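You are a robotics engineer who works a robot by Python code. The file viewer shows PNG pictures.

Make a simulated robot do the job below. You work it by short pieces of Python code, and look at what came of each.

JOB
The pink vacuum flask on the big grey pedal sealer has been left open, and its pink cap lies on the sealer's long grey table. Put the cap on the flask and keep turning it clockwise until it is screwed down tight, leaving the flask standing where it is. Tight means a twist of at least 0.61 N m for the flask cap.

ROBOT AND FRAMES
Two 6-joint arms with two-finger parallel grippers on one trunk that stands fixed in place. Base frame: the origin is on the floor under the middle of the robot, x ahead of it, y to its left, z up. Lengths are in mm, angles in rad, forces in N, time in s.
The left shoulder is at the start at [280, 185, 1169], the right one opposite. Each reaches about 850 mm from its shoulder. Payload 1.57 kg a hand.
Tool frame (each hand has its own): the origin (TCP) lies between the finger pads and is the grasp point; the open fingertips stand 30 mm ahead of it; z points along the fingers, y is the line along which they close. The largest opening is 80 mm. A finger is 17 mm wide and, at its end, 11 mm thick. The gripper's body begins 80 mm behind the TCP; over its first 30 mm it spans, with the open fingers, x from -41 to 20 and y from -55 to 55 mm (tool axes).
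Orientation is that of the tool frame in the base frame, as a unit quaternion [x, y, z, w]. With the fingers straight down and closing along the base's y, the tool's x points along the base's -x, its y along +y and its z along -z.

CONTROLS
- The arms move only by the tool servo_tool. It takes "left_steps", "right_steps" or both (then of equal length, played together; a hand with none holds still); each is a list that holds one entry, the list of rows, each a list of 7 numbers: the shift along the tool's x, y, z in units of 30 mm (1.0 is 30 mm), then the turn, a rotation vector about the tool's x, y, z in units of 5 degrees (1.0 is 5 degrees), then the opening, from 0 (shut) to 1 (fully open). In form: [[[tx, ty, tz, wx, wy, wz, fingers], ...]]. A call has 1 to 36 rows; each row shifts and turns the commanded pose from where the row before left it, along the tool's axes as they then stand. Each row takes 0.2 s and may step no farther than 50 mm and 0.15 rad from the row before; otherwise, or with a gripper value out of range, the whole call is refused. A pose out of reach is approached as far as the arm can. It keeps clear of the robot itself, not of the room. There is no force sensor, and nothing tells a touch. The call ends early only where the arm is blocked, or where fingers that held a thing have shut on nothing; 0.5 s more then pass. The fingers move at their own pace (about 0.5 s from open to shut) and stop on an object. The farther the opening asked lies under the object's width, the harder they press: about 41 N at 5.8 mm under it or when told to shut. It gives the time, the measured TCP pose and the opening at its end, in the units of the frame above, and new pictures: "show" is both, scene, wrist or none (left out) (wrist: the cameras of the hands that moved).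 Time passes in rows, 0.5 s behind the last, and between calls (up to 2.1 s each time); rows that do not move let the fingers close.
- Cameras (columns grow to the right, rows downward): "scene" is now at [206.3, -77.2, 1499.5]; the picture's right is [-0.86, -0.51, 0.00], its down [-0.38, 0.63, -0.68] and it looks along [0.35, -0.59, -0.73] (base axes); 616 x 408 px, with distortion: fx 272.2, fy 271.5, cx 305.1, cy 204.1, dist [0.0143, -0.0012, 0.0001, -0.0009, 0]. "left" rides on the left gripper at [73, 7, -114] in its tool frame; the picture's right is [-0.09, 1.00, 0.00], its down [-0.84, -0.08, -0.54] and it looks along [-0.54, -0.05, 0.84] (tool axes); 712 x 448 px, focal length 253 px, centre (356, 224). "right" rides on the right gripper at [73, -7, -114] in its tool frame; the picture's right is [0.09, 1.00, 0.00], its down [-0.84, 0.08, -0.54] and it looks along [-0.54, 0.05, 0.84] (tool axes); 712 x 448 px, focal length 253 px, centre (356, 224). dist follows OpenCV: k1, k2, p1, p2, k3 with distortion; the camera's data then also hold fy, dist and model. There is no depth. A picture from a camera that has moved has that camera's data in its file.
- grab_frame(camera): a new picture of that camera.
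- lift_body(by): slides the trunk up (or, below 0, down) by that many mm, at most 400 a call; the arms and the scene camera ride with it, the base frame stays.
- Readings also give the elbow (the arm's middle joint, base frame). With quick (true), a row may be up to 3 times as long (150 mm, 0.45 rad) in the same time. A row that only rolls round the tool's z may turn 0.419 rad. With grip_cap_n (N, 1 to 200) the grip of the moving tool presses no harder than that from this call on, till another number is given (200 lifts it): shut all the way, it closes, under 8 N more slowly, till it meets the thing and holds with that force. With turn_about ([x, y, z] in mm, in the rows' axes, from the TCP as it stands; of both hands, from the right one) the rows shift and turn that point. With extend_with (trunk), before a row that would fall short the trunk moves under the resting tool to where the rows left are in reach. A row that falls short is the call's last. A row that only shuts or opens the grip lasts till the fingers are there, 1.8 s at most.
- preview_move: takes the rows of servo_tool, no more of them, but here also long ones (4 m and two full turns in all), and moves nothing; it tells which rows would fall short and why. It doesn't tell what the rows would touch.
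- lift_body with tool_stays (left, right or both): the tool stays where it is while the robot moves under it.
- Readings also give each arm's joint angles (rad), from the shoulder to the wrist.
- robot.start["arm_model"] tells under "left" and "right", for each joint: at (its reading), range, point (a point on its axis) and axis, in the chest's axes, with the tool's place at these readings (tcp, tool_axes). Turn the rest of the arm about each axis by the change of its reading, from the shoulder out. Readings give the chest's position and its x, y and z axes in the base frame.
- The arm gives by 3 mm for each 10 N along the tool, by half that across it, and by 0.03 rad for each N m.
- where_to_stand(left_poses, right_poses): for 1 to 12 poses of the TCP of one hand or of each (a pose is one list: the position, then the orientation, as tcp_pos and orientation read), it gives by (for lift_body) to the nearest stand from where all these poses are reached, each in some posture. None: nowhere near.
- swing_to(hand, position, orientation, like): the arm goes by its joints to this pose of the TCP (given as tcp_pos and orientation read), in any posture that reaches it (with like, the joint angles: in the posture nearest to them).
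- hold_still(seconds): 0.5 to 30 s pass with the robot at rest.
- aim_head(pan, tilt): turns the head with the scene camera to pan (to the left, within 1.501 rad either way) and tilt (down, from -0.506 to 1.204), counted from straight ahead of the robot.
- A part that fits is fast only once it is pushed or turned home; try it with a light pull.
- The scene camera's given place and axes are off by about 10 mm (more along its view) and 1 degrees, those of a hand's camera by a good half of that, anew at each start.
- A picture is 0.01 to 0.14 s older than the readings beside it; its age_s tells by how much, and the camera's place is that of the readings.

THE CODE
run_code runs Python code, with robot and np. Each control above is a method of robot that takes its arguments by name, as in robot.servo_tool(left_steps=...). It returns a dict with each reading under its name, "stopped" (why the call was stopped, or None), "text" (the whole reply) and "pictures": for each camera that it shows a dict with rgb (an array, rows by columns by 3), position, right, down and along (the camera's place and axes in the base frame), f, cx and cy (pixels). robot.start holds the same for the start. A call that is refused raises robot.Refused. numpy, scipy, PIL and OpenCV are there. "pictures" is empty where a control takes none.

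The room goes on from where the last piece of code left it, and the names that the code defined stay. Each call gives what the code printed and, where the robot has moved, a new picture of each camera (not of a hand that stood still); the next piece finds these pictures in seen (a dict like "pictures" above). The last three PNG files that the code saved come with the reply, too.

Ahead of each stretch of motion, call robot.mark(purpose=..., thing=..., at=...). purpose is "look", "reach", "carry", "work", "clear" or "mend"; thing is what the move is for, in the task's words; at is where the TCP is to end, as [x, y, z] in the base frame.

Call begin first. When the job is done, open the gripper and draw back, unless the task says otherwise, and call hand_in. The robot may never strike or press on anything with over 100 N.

Request:
begin()

```text
The code runs in /workdir/runs/start0.
time_s: 0.0
left_tcp_pos: [600.4, -9.0, 1109.8]
left_orientation: [0.0, 1.0, 0.0, -0.001]
left_gripper_width: 80.2
left_joint angles: [-0.545, 0.257, 0.0, 1.939, 0.002, 0.946, 0.543]
left_elbow: [381.1, 121.6, 1475.9]
right_tcp_pos: [339.6, -506.9, 1149.1]
right_orientation: [-0.001, 1.0, 0.0, 0.0]
right_gripper_width: 80.0
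right_joint angles: [1.391, 0.07, 0.0, 2.042, 0.0, 1.03, -1.391]
right_elbow: [290.9, -241.4, 1494.2]
trunk travel left (down, up): [-764.0, 226.0]
chest position: [280.7, -0.0, 1168.6]
chest axes: [[1.0, 0.0004, -0.0001], [-0.0004, 1.0, 0.0001], [0.0001, -0.0001, 1.0]]
head pan, tilt: [-1.031, 0.82]
at 0 s; pictures: scene, right, left
```

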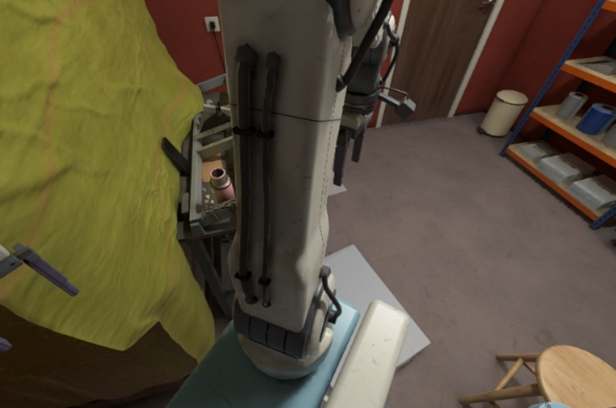

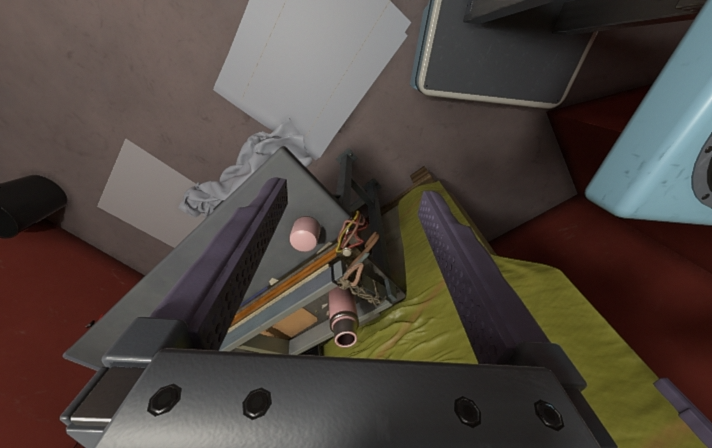

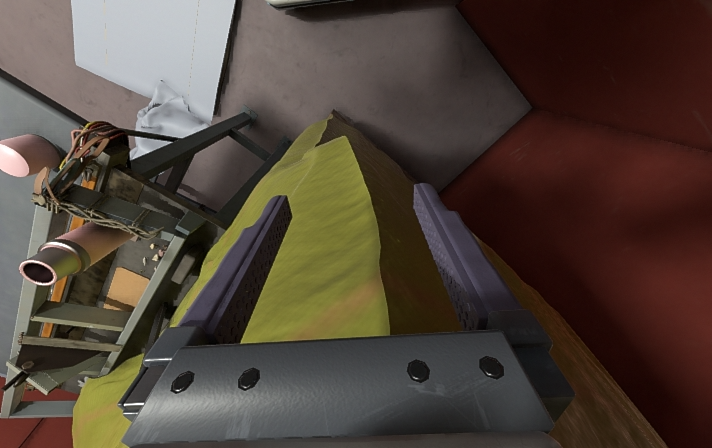

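```python
import json, pprint
from PIL import Image
s=robot.start
for k,v in s.items():
    if k not in('pictures',): print(k, ':', v)
for n,p in s['pictures'].items():
    print(n,{k:v for k,v in p.items() if k!='rgb'})
def crop(p,box,sc,name):
    im=Image.fromarray(np.asarray(p['rgb']).astype(np.uint8)).crop(box)
    im=im.resize((im.width*sc,im.height*sc),Image.BICUBIC); im.save(name)
P=s['pictures']
crop(P['scene'],(150,80,290,260),5,'a.png')
crop(P['right'],(220,170,440,370),5,'b.png')
crop(P['left'],(0,90,260,440),3,'c.png')
```

```text
stopped : None
text : time_s: 0.0
left_tcp_pos: [600.4, -9.0, 1109.8]
left_orientation: [0.0, 1.0, 0.0, -0.001]
left_gripper_width: 80.2
left_joint angles: [-0.545, 0.257, 0.0, 1.939, 0.002, 0.946, 0.543]
left_elbow: [381.1, 121.6, 1475.9]
right_tcp_pos: [339.6, -506.9, 1149.1]
right_orientation: [-0.001, 1.0, 0.0, 0.0]
right_gripper_width: 80.0
right_joint angles: [1.391, 0.07, 0.0, 2.042, 0.0, 1.03, -1.391]
right_elbow: [290.9, -241.4, 1494.2]
trunk travel left (down, up): [-764.0, 226.0]
chest position: [280.7, -0.0, 1168.6]
chest axes: [[1.0, 0.0004, -0.0001], [-0.0004, 1.0, 0.0001], [0.0001, -0.0001, 1.0]]
head pan, tilt: [-1.031, 0.82]
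time_s : 0.0
left_tcp_pos : [600.4, -9.0, 1109.8]
left_orientation : [0.0, 1.0, 0.0, -0.001]
left_gripper_width : 80.2
left_joint angles : [-0.545, 0.257, 0.0, 1.939, 0.002, 0.946, 0.543]
left_elbow : [381.1, 121.6, 1475.9]
right_tcp_pos : [339.6, -506.9, 1149.1]
right_orientation : [-0.001, 1.0, 0.0, 0.0]
right_gripper_width : 80.0
right_joint angles : [1.391, 0.07, 0.0, 2.042, 0.0, 1.03, -1.391]
right_elbow : [290.9, -241.4, 1494.2]
trunk travel left (down, up) : [-764.0, 226.0]
chest position : [280.7, -0.0, 1168.6]
chest axes : [[1.0, 0.0004, -0.0001], [-0.0004, 1.0, 0.0001], [0.0001, -0.0001, 1.0]]
head pan, tilt : [-1.031, 0.82]
arm_model : {'left': {'at': [-0.54419, 0.25709, 0.0, 1.93819, 0.00105, 0.94614, 0.54332], 'range': [[-1.95477, 1.95477], [-0.31416, 2.70526], [0.0, 0.0], [0.03491, 2.56563], [-2.86234, 2.86234], [-2.00713, 2.00713], [-3.00197, 3.00197]], 'point': [[-0.1, 185.1, -99.9], [-0.1, 185.1, 0.1], [21.4, 172.1, 95.4], [100.8, 124.0, 308.9], [183.2, 74.1, 283.2], [320.8, -9.1, 167.3], [320.8, -9.1, 97.3]], 'axis': [[-0.0001, 0.0001, 1.0], [0.5177, 0.8556, 0.0], [0.0, 0.0, 0.0], [0.5177, 0.8556, 0.0], [-0.6941, 0.42, 0.5847], [0.5172, 0.8559, -0.0009], [0.0003, 0.0008, 1.0]], 'slides': [False, False, False, False, False, False, False], 'tcp': [320.7, -9.3, -57.7], 'tool_axes': [[-1.0, 0.0002, 0.0003], [0.0002, 1.0, -0.0008], [-0.0003, -0.0008, -1.0]]}, 'right': {'at': [1.3905, 0.07016, 0.0, 2.04221, 0.0, 1.02922, -1.39103], 'range': [[-1.95477, 1.95477], [-0.31416, 2.70526], [0.0, 0.0], [0.03491, 2.56563], [-2.86234, 2.86234], [-2.00713, 2.00713], [-3.00197, 3.00197]], 'point': [[-0.1, -184.9, -99.9], [-0.1, -184.9, 0.1], [1.2, -191.7, 98.5], [10.4, -242.4, 325.4], [28.0, -339.0, 307.8], [58.4, -506.1, 205.7], [58.4, -506.1, 135.7]], 'axis': [[0.0001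, -0.0001, -1.0], [0.9838, 0.1793, 0.0001], [0.0, 0.0, 0.0], [0.9838, 0.1793, 0.0001], [0.1537, -0.8431, -0.5154], [0.9838, 0.1793, 0.0], [0.0, -0.0002, -1.0]], 'slides': [False, False, False, False, False, False, False], 'tcp': [58.4, -506.1, -19.3], 'tool_axes': [[-1.0, -0.0005, 0.0], [-0.0005, 1.0, -0.0002], [0.0, -0.0002, -1.0]]}}
scene {'position': array([ 206.3,  -77.2, 1499.5]), 'right': array([-0.858 , -0.5136,  0.    ]), 'down': array([-0.3756,  0.6275, -0.6821]), 'along': array([ 0.3503, -0.5852, -0.7313]), 'f': 272.2, 'cx': 305.1, 'cy': 204.1, 'fy': 271.5, 'dist': array([ 0.0143, -0.0012,  0.0001, -0.0009,  0.    ]), 'model': 'radial', 'age_s': 0.046}
right {'position': array([ 266.8, -513.8, 1263.7]), 'right': array([-9.440e-02,  9.956e-01, -3.000e-04]), 'down': array([0.8371, 0.0795, 0.5412]), 'along': array([ 0.5388,  0.0508, -0.8409]), 'f': 253.1, 'cx': 356.0, 'cy': 224.0, 'age_s': 0.031}
left {'position': array([ 527.8,   -2.4, 1224.9]), 'right': array([ 0.0907,  0.9959, -0.0035]), 'down': array([ 0.8371, -0.0743,  0.5419]), 'along': array([ 0.5394, -0.052 , -0.8405]), 'f': 253.1, 'cx': 356.0, 'cy': 224.0, 'age_s': 0.03}
at 0 s; pictures: a.png, b.png, c.png
```

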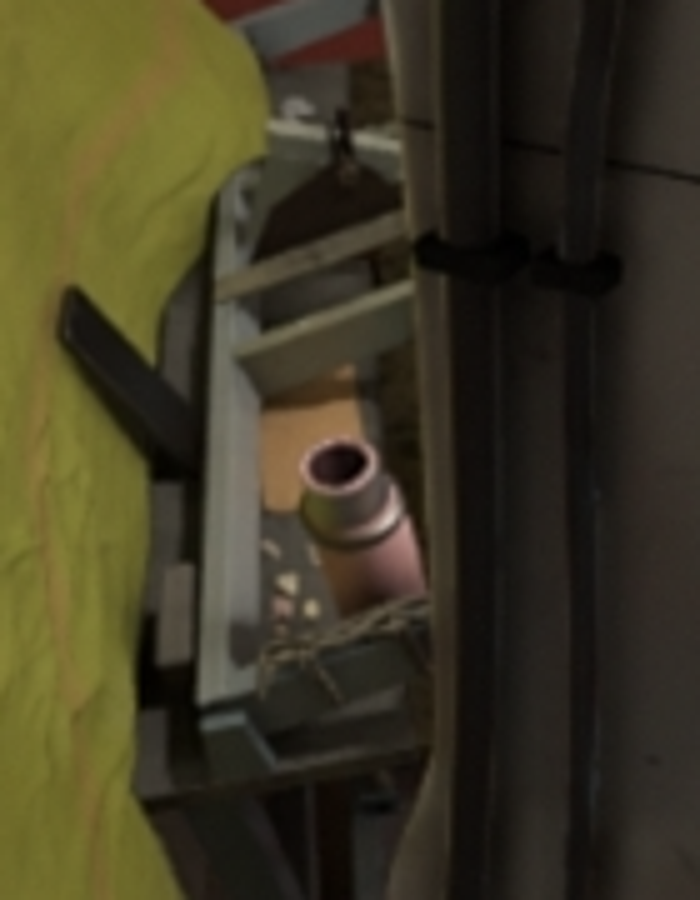

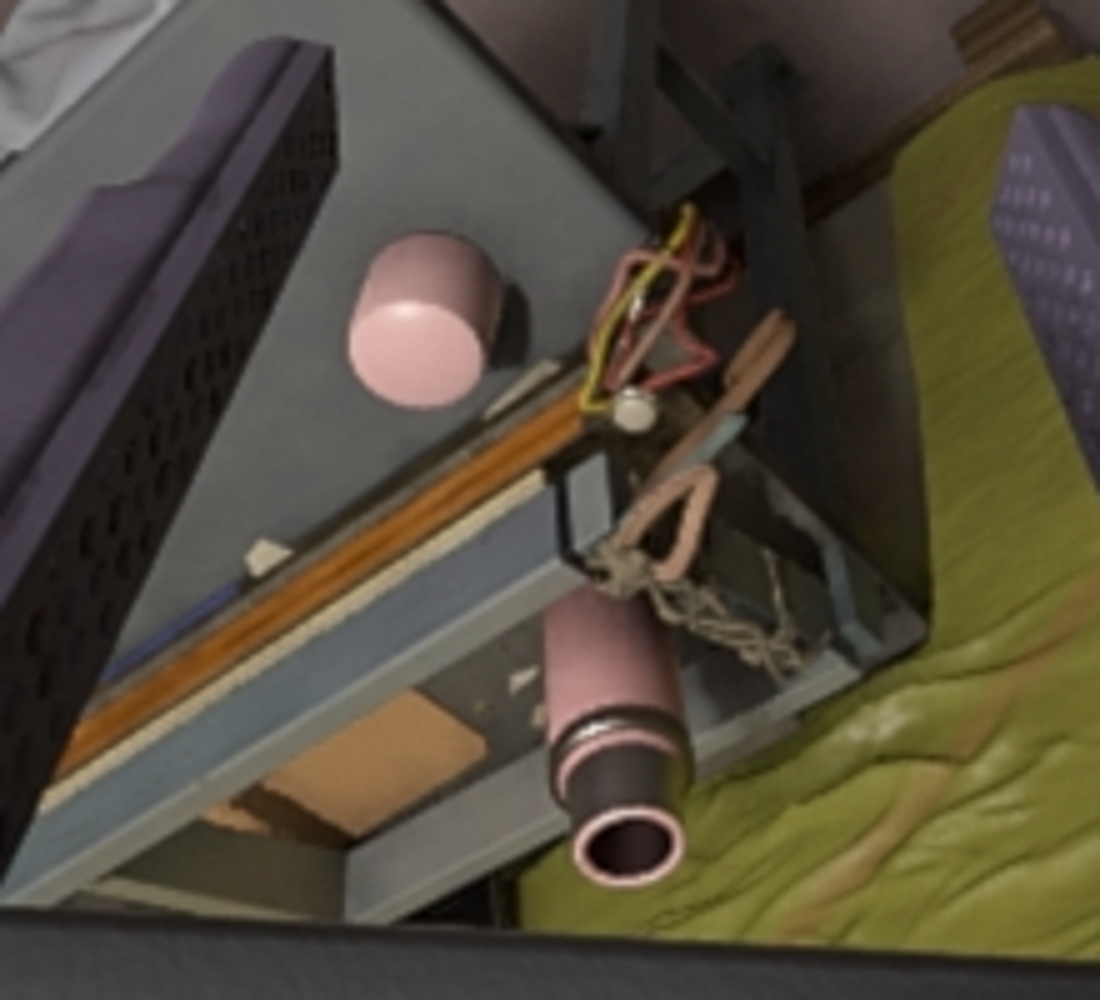

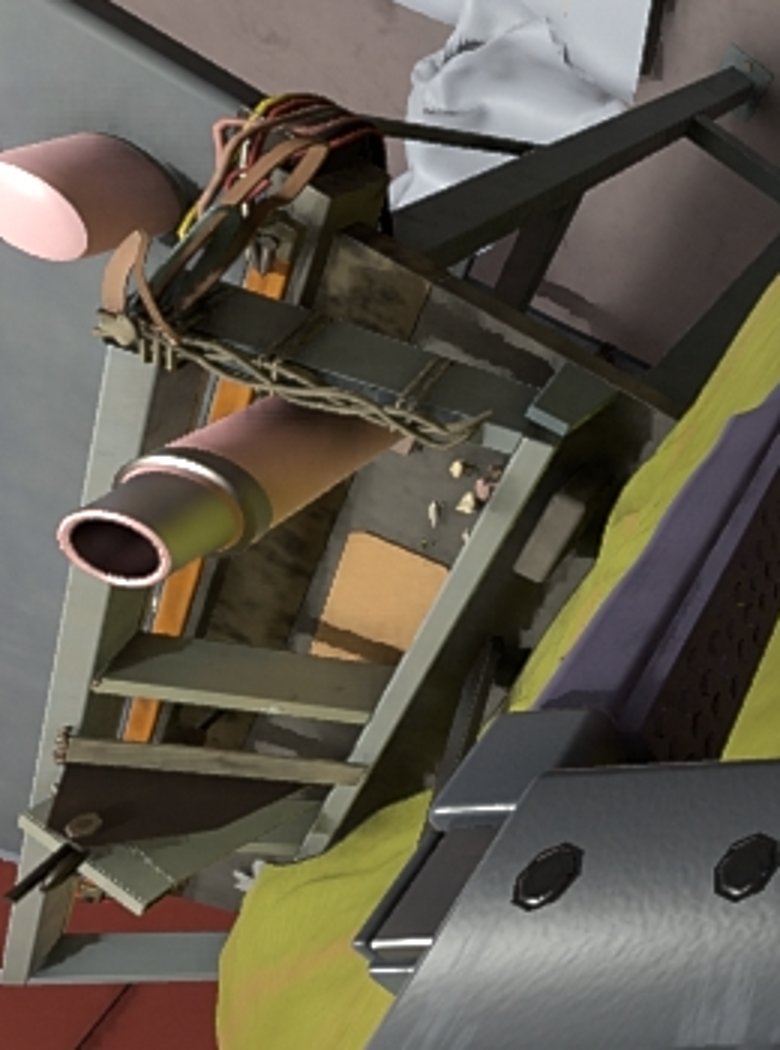

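```python
import cv2
from scipy.spatial.transform import Rotation as Rot
def ray(p,u,v):
    x=(u-p['cx'])/p['f']; y=(v-p['cy'])/p.get('fy',p['f'])
    if 'dist' in p and p['dist'] is not None:
        K=np.array([[p['f'],0,p['cx']],[0,p['fy'],p['cy']],[0,0,1.]])
        x,y=cv2.undistortPoints(np.array([[[u,v]]],float),K,np.array(p['dist'],float))[0,0]
    d=np.array(p['right'])*x+np.array(p['down'])*y+np.array(p['along'])
    return np.array(p['position'],float),d/np.linalg.norm(d)
def proj(p,X):
    X=np.atleast_2d(np.array(X,float))-np.array(p['position'])
    c=np.stack([X@np.array(p['right']),X@np.array(p['down']),X@np.array(p['along'])],1)
    x=c[:,0]/c[:,2];y=c[:,1]/c[:,2]
    if 'dist' in p and p['dist'] is not None:
        k1,k2,p1,p2,k3=p['dist'];r2=x*x+y*y;f=1+k1*r2+k2*r2**2+k3*r2**3
        x,y=x*f+2*p1*x*y+p2*(r2+2*x*x),y*f+p1*(r2+2*y*y)+2*p2*x*y
    return np.stack([x*p['f']+p['cx'],y*p.get('fy',p['f'])+p['cy']],1)
def tri(obs):
    A=np.zeros((3,3));b=np.zeros(3);R=[]
    for p,u,v in obs:
        o,d=ray(p,u,v);M=np.eye(3)-np.outer(d,d);A+=M;b+=M@o;R.append((o,d))
    X=np.linalg.solve(A,b)
    return X.round(1),[round(float(np.linalg.norm(np.cross(X-o,d))),1) for o,d in R]
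def atz(p,u,v,z):
    o,d=ray(p,u,v);return o+d*(z-o[2])/d[2]
S,Rr,L=P['scene'],P['right'],P['left']
print('mouth',tri([(S,217.6,173),(Rr,345.8,339.2),(L,38,272.3)]),tri([(Rr,345.8,339.2),(L,38,272.3)]))
print('cap top',tri([(Rr,303.4,241),(L,10,160.5)]))
print('knot',tri([(Rr,220+615/5,170+565/5),(L,117/3,90+328/3)]))
print('frame corner near',tri([(Rr,220+860/5,170+672/5),(L,545/3,90+440/3),(S,150+203/5,80+705/5)]))
print('orange card corner',tri([(Rr,220+487/5,170+745/5),(L,355/3,90+533/3)]))
print('orange card corner',tri([(Rr,220+412/5,170+690/5),(L,355/3,90+533/3)]))
print('pebble',tri([(Rr,220+522/5,170+680/5),(L,433/3,90+513/3)]))
crop(Rr,(0,0,712,448),2,'a.png');crop(L,(0,0,712,448),2,'b.png');crop(S,(0,0,616,408),2,'c.png')
```

```text
mouth (array([ 749.6, -486.9,  956.6]), [9.6, 4.0, 6.4]) (array([ 744.5, -489.3,  955. ]), [1.0, 1.0])
cap top (array([ 615.3, -599.4,  808.5]), [0.6, 0.6])
knot (array([ 661.8, -503.8,  880.6]), [0.7, 0.7])
frame corner near (array([ 791. , -367.7,  825.6]), [4.7, 7.0, 11.1])
orange card corner (array([ 865.3, -561.5,  815.6]), [6.7, 6.7])
orange card corner (array([ 893.6, -614.1,  769.3]), [0.8, 0.8])
pebble (array([ 886. , -549.7,  761.9]), [0.3, 0.3])
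at 0 s; pictures: a.png, b.png, c.png
```

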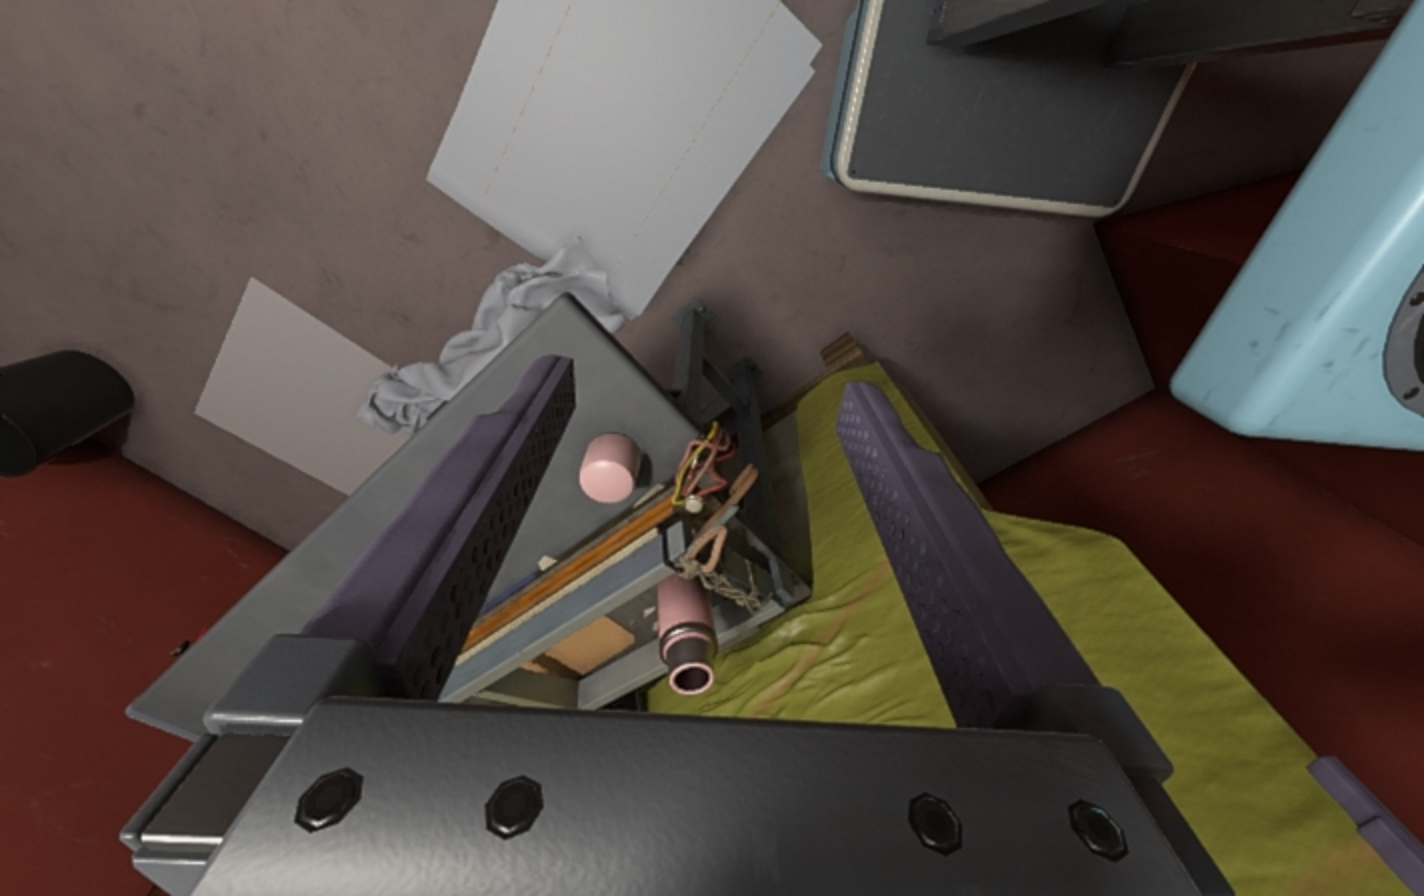

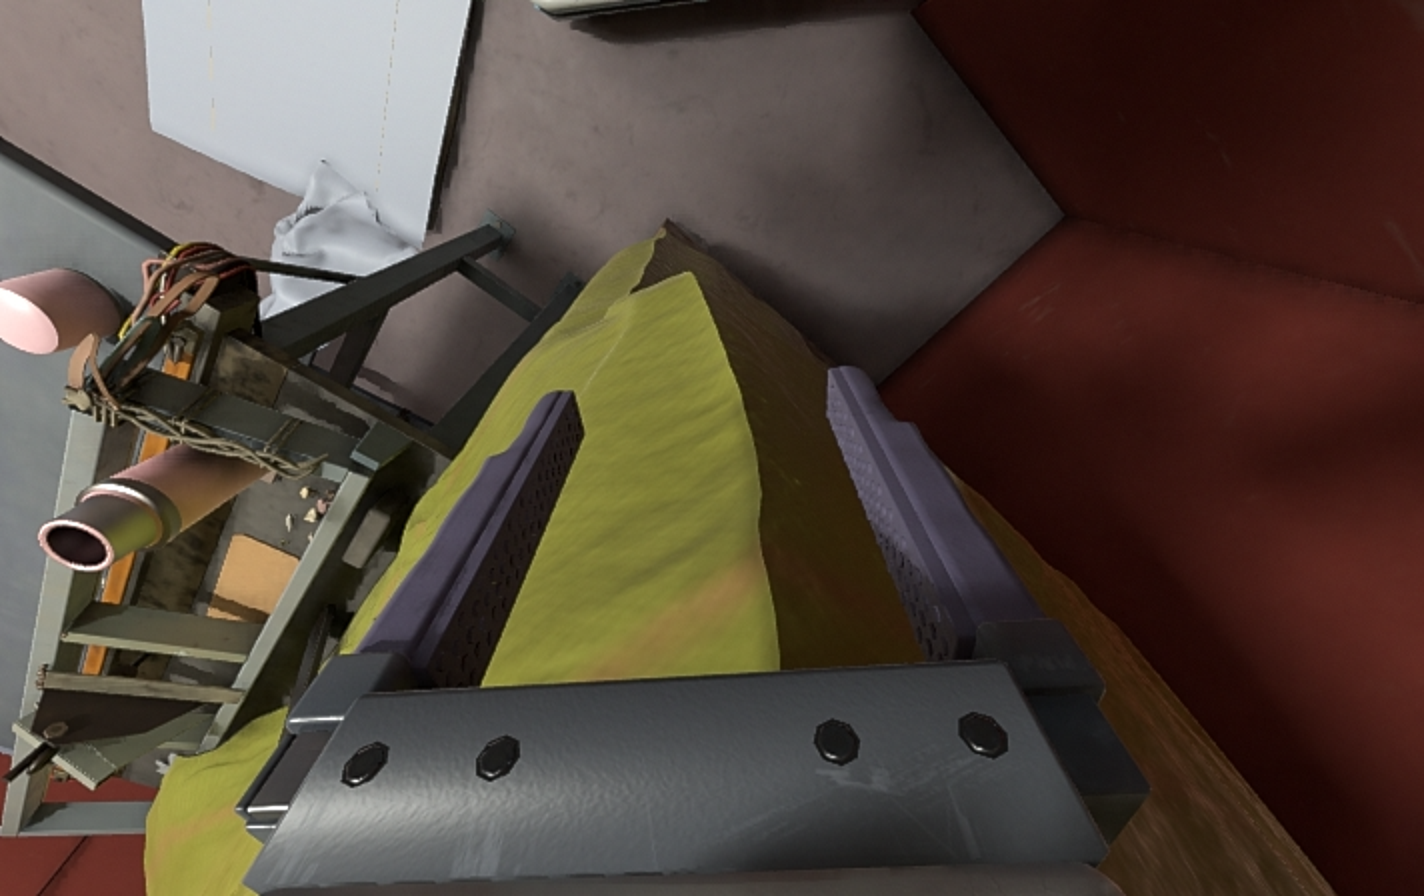

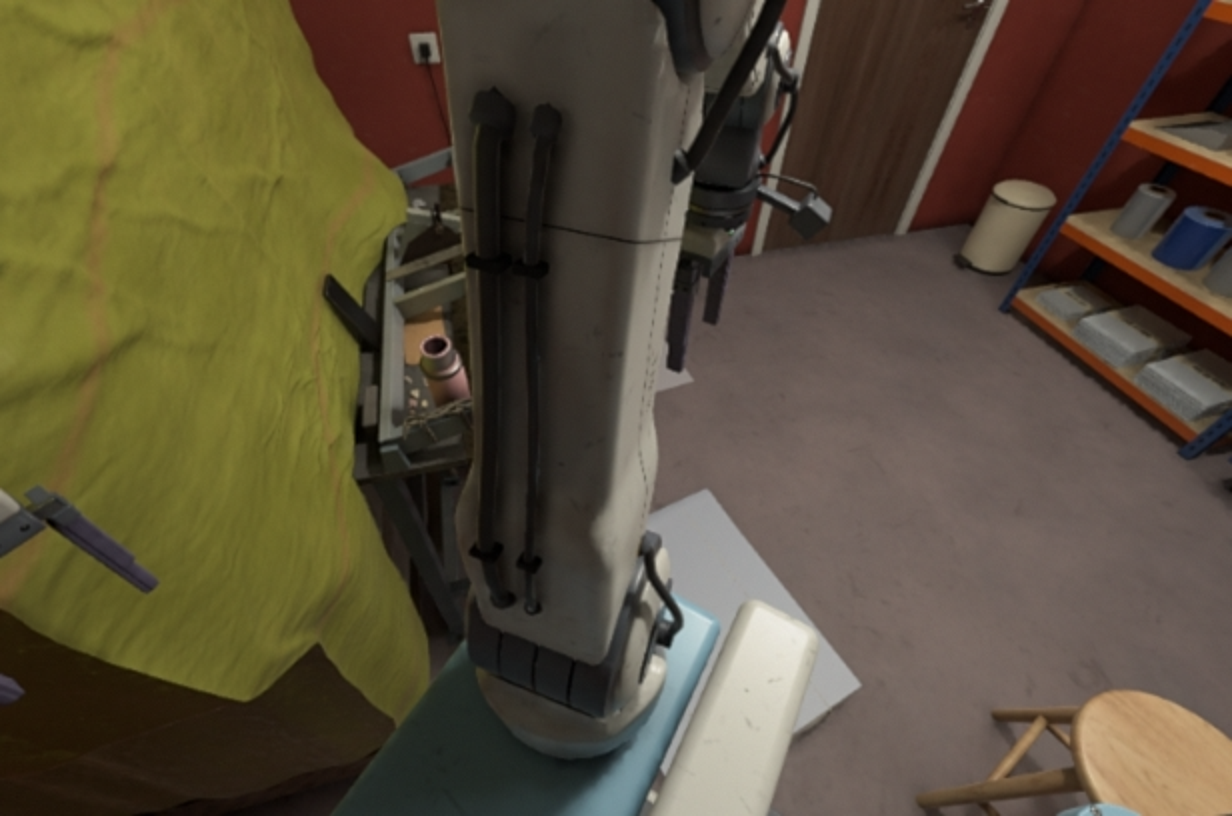

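```python
robot.mark(purpose="look",thing="the flask and the room around the sealer",at=[339.6,-506.9,1149.1])
r=robot.aim_head(pan=-0.45,tilt=0.75)
S1=r['pictures']['scene']
print({k:v for k,v in S1.items() if k!='rgb'})
crop(S1,(0,0,616,408),2,'a.png')
print('table corner',atz(Rr,284,147,750))
```

```text
{'position': array([ 244.6,  -41.1, 1505.9]), 'right': array([-0.4363, -0.8998,  0.    ]), 'down': array([-0.6137,  0.2976, -0.7314]), 'along': array([ 0.6581, -0.3191, -0.682 ]), 'f': 272.2, 'cx': 305.1, 'cy': 204.1, 'fy': 271.5, 'dist': array([ 0.0143, -0.0012,  0.0001, -0.0009,  0.    ]), 'model': 'radial', 'age_s': 0.038}
table corner [ 425.68521964 -644.90282677  750.        ]
at 1 s; pictures: scene, a.png
```

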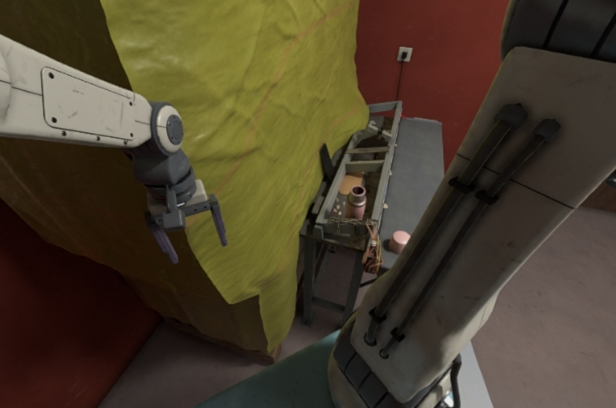

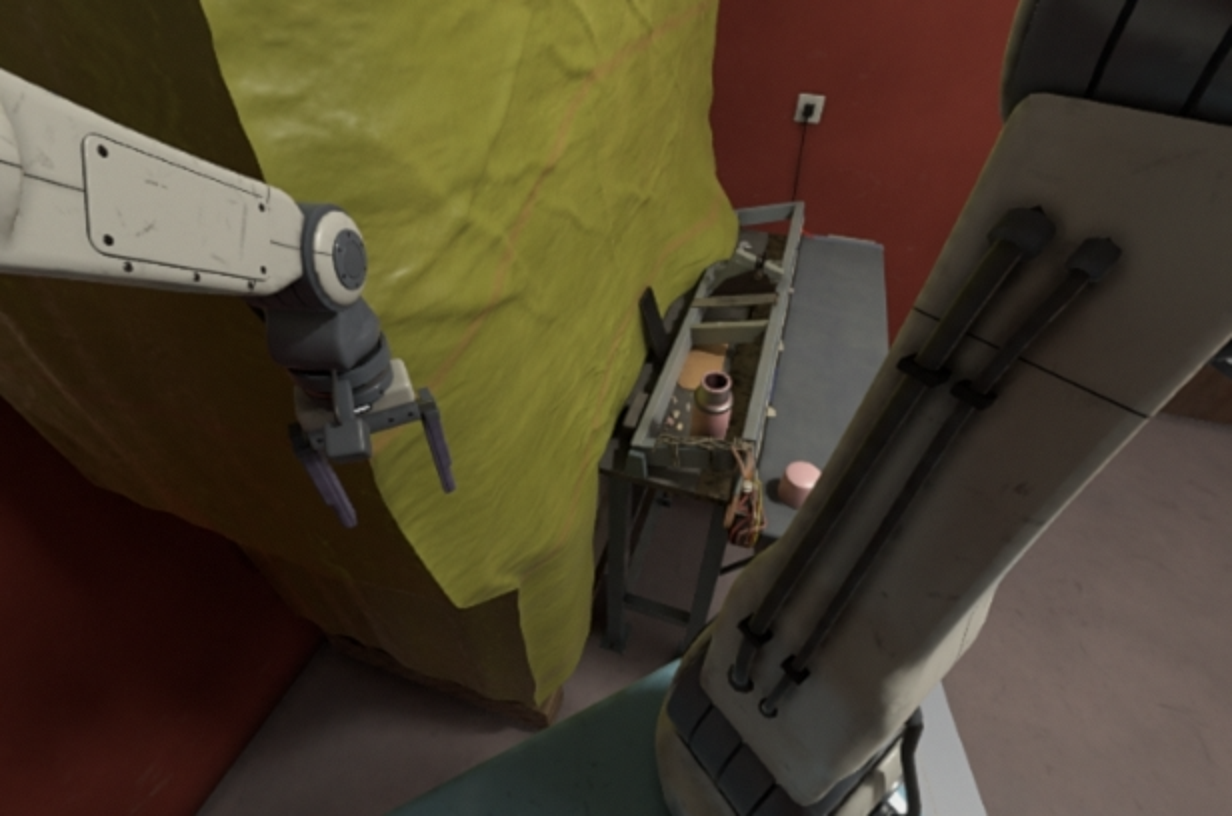

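```python
print('tarp corner',tri([(S1,230.5,303.5),(S,125,349),(L,346,136)]))
print('tarp c2',tri([(S1,259,295),(S,160,322.5),(L,317,145)]))
print('tarp c3',tri([(S1,269,353),(L,333,113)]))
# tarp ridge: plane from left cam, rays from head cam
o,d1=ray(L,346,136);_,d2=ray(L,380,235);_,d3=ray(L,389,330)
for (u,v) in [(210,280),(188,238),(130,85),(110,35)]:
    o2,d=ray(S1,u,v)
    out=[]
    for n in (np.cross(d1,d2),np.cross(d2,d3)):
        t=(o-o2)@n/(d@n);out.append((o2+t*d).round())
    print(out)
crop(S1,(300,130,430,290),7,'a.png')
crop(Rr,(310,260,390,360),11,'b.png')
crop(L,(0,160,200,310),6,'c.png')
```

```text
tarp corner (array([610.6, -24.3, 879.2]), [6.4, 6.4, 0.5])
tarp c2 (array([648.3, -93.9, 787.9]), [4.1, 12.6, 13.5])
tarp c3 (array([662.9, -88.5, 323.8]), [6.1, 6.1])
[array([ 360.,  -27., 1346.]), array([658.,   9., 933.])]
[array([ 534.,   -2., 1215.]), array([ 537.,   -2., 1212.])]
[array([ 181.,  -48., 1525.]), array([ 615.,   -3., 1394.])]
[array([ 192.,  -46., 1515.]), array([ 622.,   -3., 1441.])]
at 1 s; pictures: a.png, b.png, c.png
```

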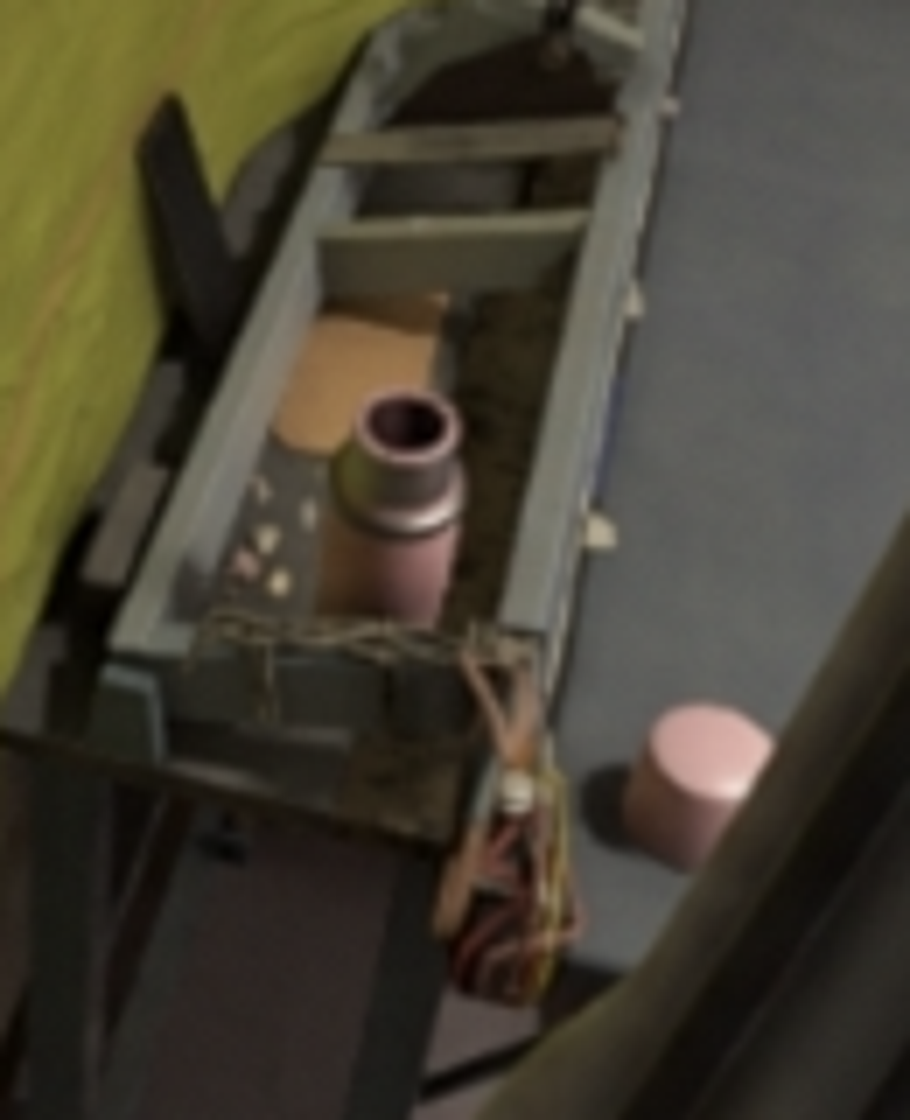

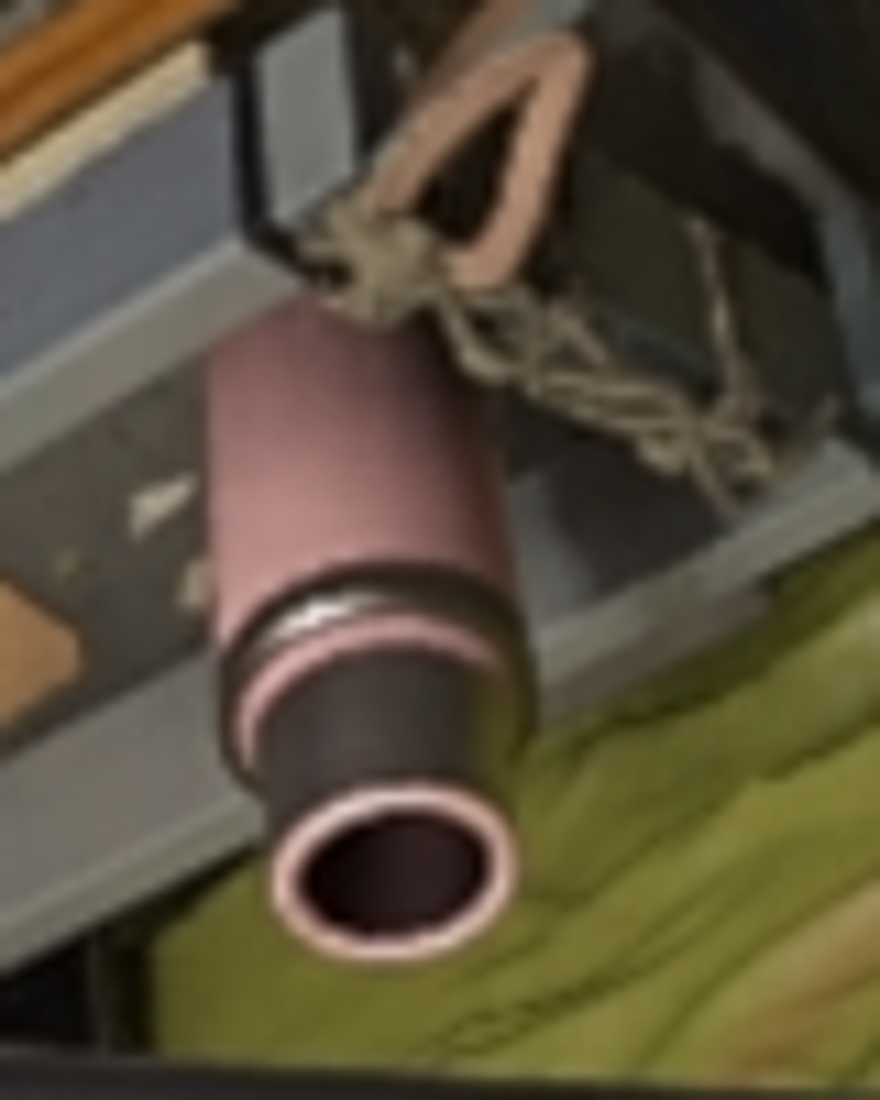

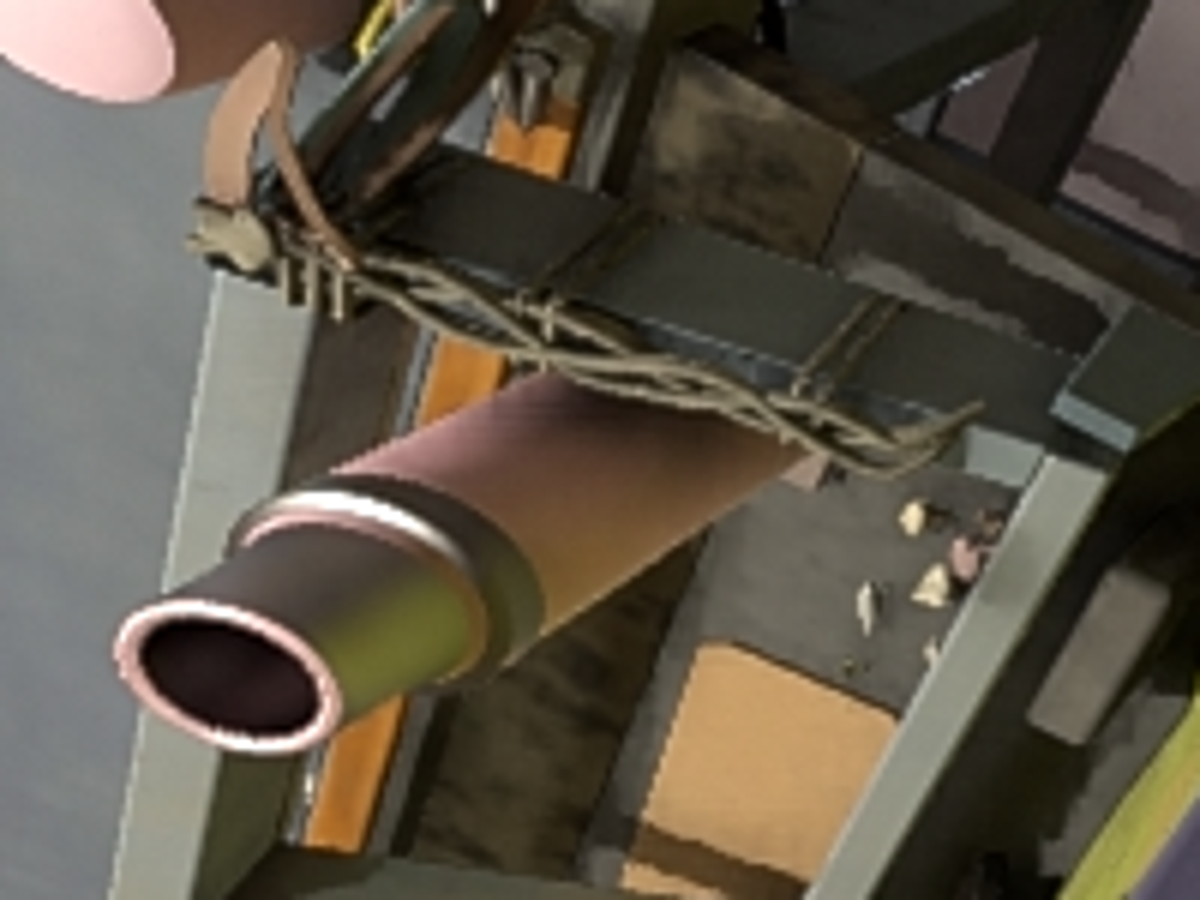

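```python
print(proj(Rr,[[610.6,-24.3,879.2],[648,-94,788],[663,-88,324]]))
print('corner',tri([(S1,230.5,303.5),(L,346,136),(Rr,562,269)]))
print('c2',tri([(S1,259,295),(L,317,145),(Rr,491,255)]))
print('c3',tri([(S1,269,353),(L,333,113),(Rr,438,181)]))
for (u,v) in [(610,322),(660,380),(700,430)]:
    o2,d=ray(Rr,u,v);out=[]
    for n in (np.cross(d1,d2),np.cross(d2,d3)):
        t=(o-o2)@n/(d@n);out.append((o2+t*d).round())
    print(out,proj(S1,out[0]).round(),proj(L,out[0]).round())
from PIL import ImageDraw
def circ(c,r,z,n=90):
    a=np.linspace(0,2*np.pi,n);return np.stack([c[0]+r*np.cos(a),c[1]+r*np.sin(a),np.full(n,z)],1)
def over(p,box,sc,name,curves):
    im=Image.fromarray(np.asarray(p['rgb']).astype(np.uint8)).crop(box)
    im=im.resize((im.width*sc,im.height*sc),Image.BICUBIC);d=ImageDraw.Draw(im)
    cols=['lime','cyan','yellow','red','blue','magenta','orange','white']
    for i,c in enumerate(curves):
        q=(proj(p,c)-np.array(box[:2]))*sc
        for x,y in q: d.ellipse([x-1,y-1,x+1,y+1],fill=cols[i%8])
    im.save(name)
F=np.array([744.5,-489.3]);C=np.array([615.3,-599.4])
cv=[circ(F,22.7,955),circ(F,22.7,917),circ(F,31,908),circ(F,31,900),circ(F,31,760),circ(C,30,808.5),circ(C,31,755)]
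over(Rr,(280,200,400,360),7,'a.png',cv);over(L,(0,120,200,310),6,'b.png',cv)
print('frame corner',tri([(Rr,310+878/11,260+490/11),(L,1108/6,160+472/6)]))
print('frame inner',tri([(Rr,310+240/11,260+240/11),(L,218/6,160+272/6)]))
print('loop',tri([(Rr,310+560/11,260+40/11),(L,278/6,160+45/6)]))
print('twine',tri([(Rr,310+730/11,260+400/11),(L,800/6,160+385/6)]))
```

```text
[[571.88920283 280.28162691]
 [510.31163189 262.37606948]
 [451.48539226 188.68598408]]
corner (array([617.9, -21.3, 848.5]), [9.7, 5.1, 8.3])
c2 (array([673.3, -98. , 727.6]), [12.1, 15.6, 6.6])
c3 (array([690.3, -98.8, 201.7]), [17.4, 10.4, 7.6])
[array([625., -10., 969.]), array([637.,   7., 959.])] [[218. 280.]] [[358. 170.]]
[array([ 644.,    5., 1060.]), array([ 644.,    5., 1060.])] [[198. 251.]] [[379. 233.]]
[array([ 661.,   16., 1119.]), array([ 652.,    4., 1122.])] [[183. 227.]] [[405. 307.]]
frame corner (array([ 795.9, -373.7,  815.9]), [1.1, 1.1])
frame inner (array([ 673.6, -528.5,  870.5]), [1.2, 1.2])
loop (array([ 617.7, -470.6,  867.1]), [0.4, 0.4])
twine (array([ 734.9, -420.6,  847.3]), [0.4, 0.4])
at 1 s; pictures: a.png, b.png
```

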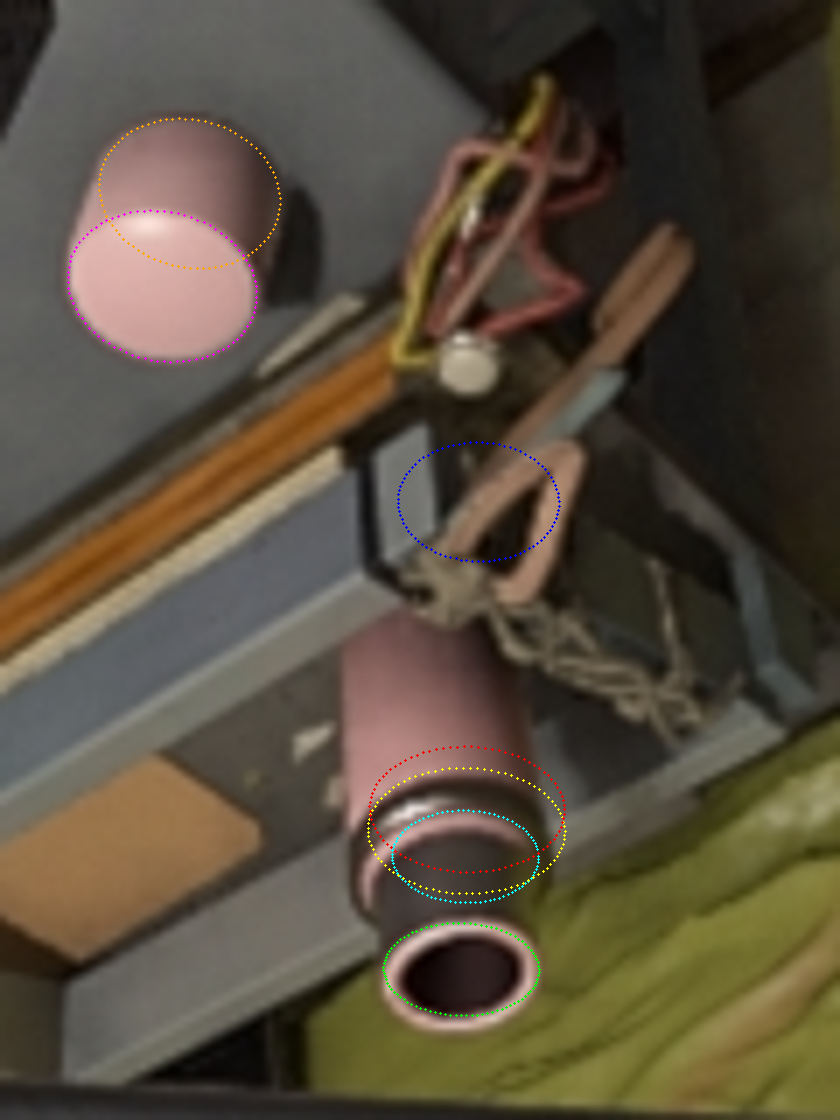

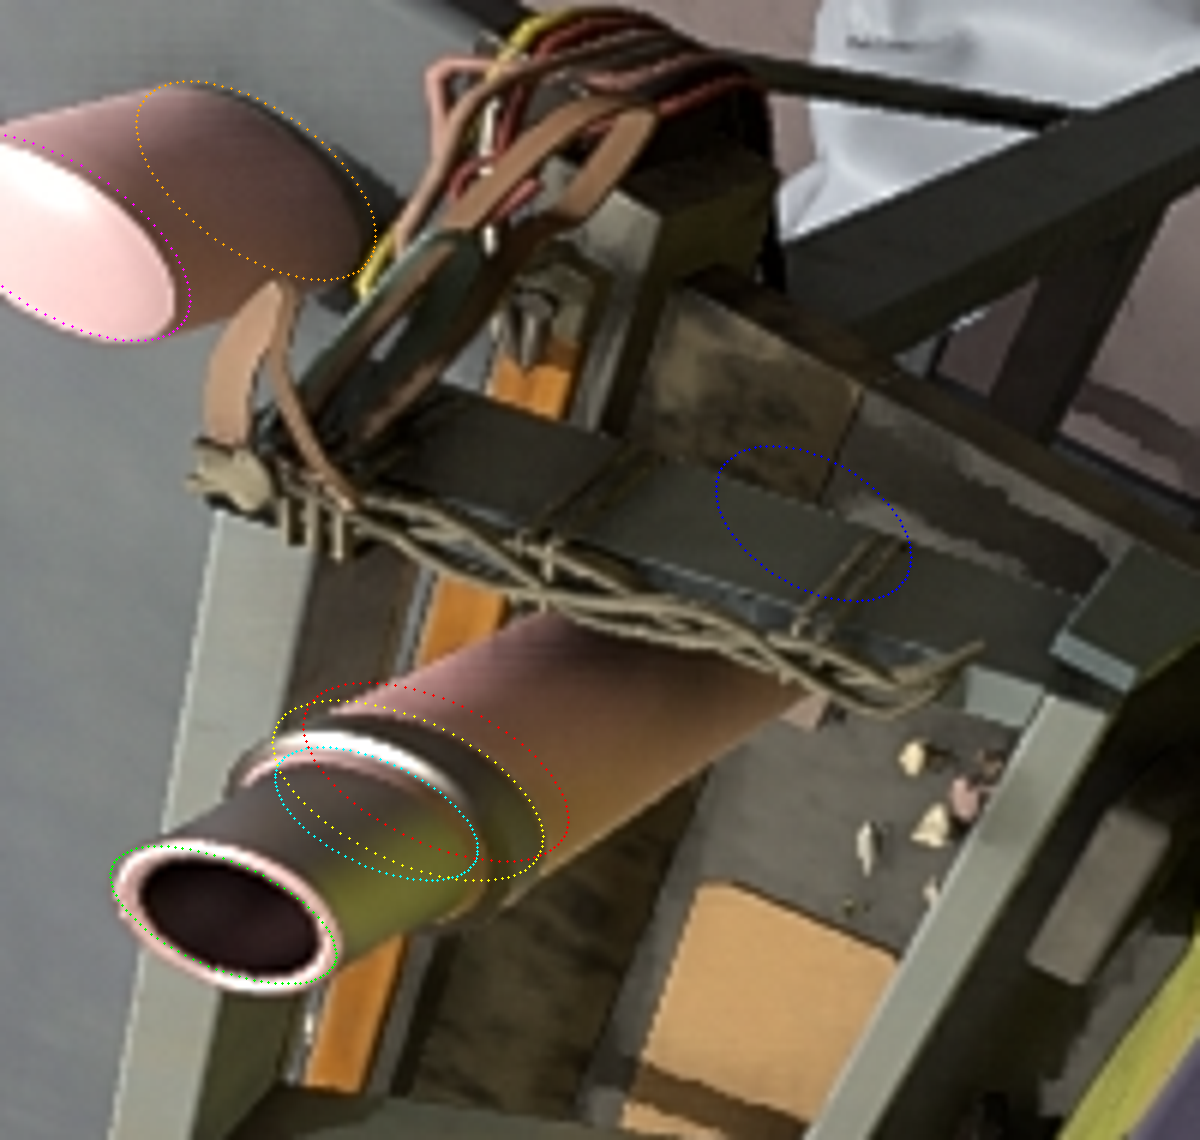

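```python
from scipy.optimize import least_squares
def linedist(o,d,A,a):
    n=np.cross(d,a);n/=np.linalg.norm(n);return (A-o)@n
sil=[(Rr,310+207/11,260+350/11),(Rr,310+215/11,260+640/11),(Rr,310+490/11,260+400/11),(Rr,310+520/11,260+610/11),
(L,335/6,160+472/6),(L,545/6,160+372/6),(L,545/6,160+635/6),(L,805/6,160+455/6)]
M,_=tri([(Rr,310+394/11,260+871/11),(L,228/6,160+676/6)]);print(M,_)
def f(x):
    a=np.array([x[0],x[1],1]);a/=np.linalg.norm(a)
    return [abs(linedist(*ray(p,u,v),M,a))-x[2] for p,u,v in sil]
r=least_squares(f,[0,0,31]);print(r.x,r.fun.round(1))
ax=np.array([r.x[0],r.x[1],1]);ax/=np.linalg.norm(ax)
def circ3(c,a,r,n=90):
    a=np.array(a,float);a/=np.linalg.norm(a);e1=np.cross([0,1,0],a);e1/=np.linalg.norm(e1);e2=np.cross(a,e1)
    t=np.linspace(0,2*np.pi,n);return np.array(c)+r*np.outer(np.cos(t),e1)+r*np.outer(np.sin(t),e2)
cv=[circ3(M-ax*h,ax,rr) for h,rr in [(0,22.7),(32,22.7),(38,31),(44,31),(100,31),(190,31)]]
over(Rr,(280,200,400,360),7,'a.png',cv);over(L,(0,120,200,310),6,'b.png',cv);over(S1,(320,160,420,270),9,'c.png',cv)
```

```text
[ 744.8 -489.3  955.1] [0.7, 0.7]
[-0.12696433  0.11236652 30.89051656] [ 0.2  0.9  0.9 -0.2 -0.4 -0.9  0.5 -0.9]
at 1 s; pictures: a.png, b.png, c.png
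```

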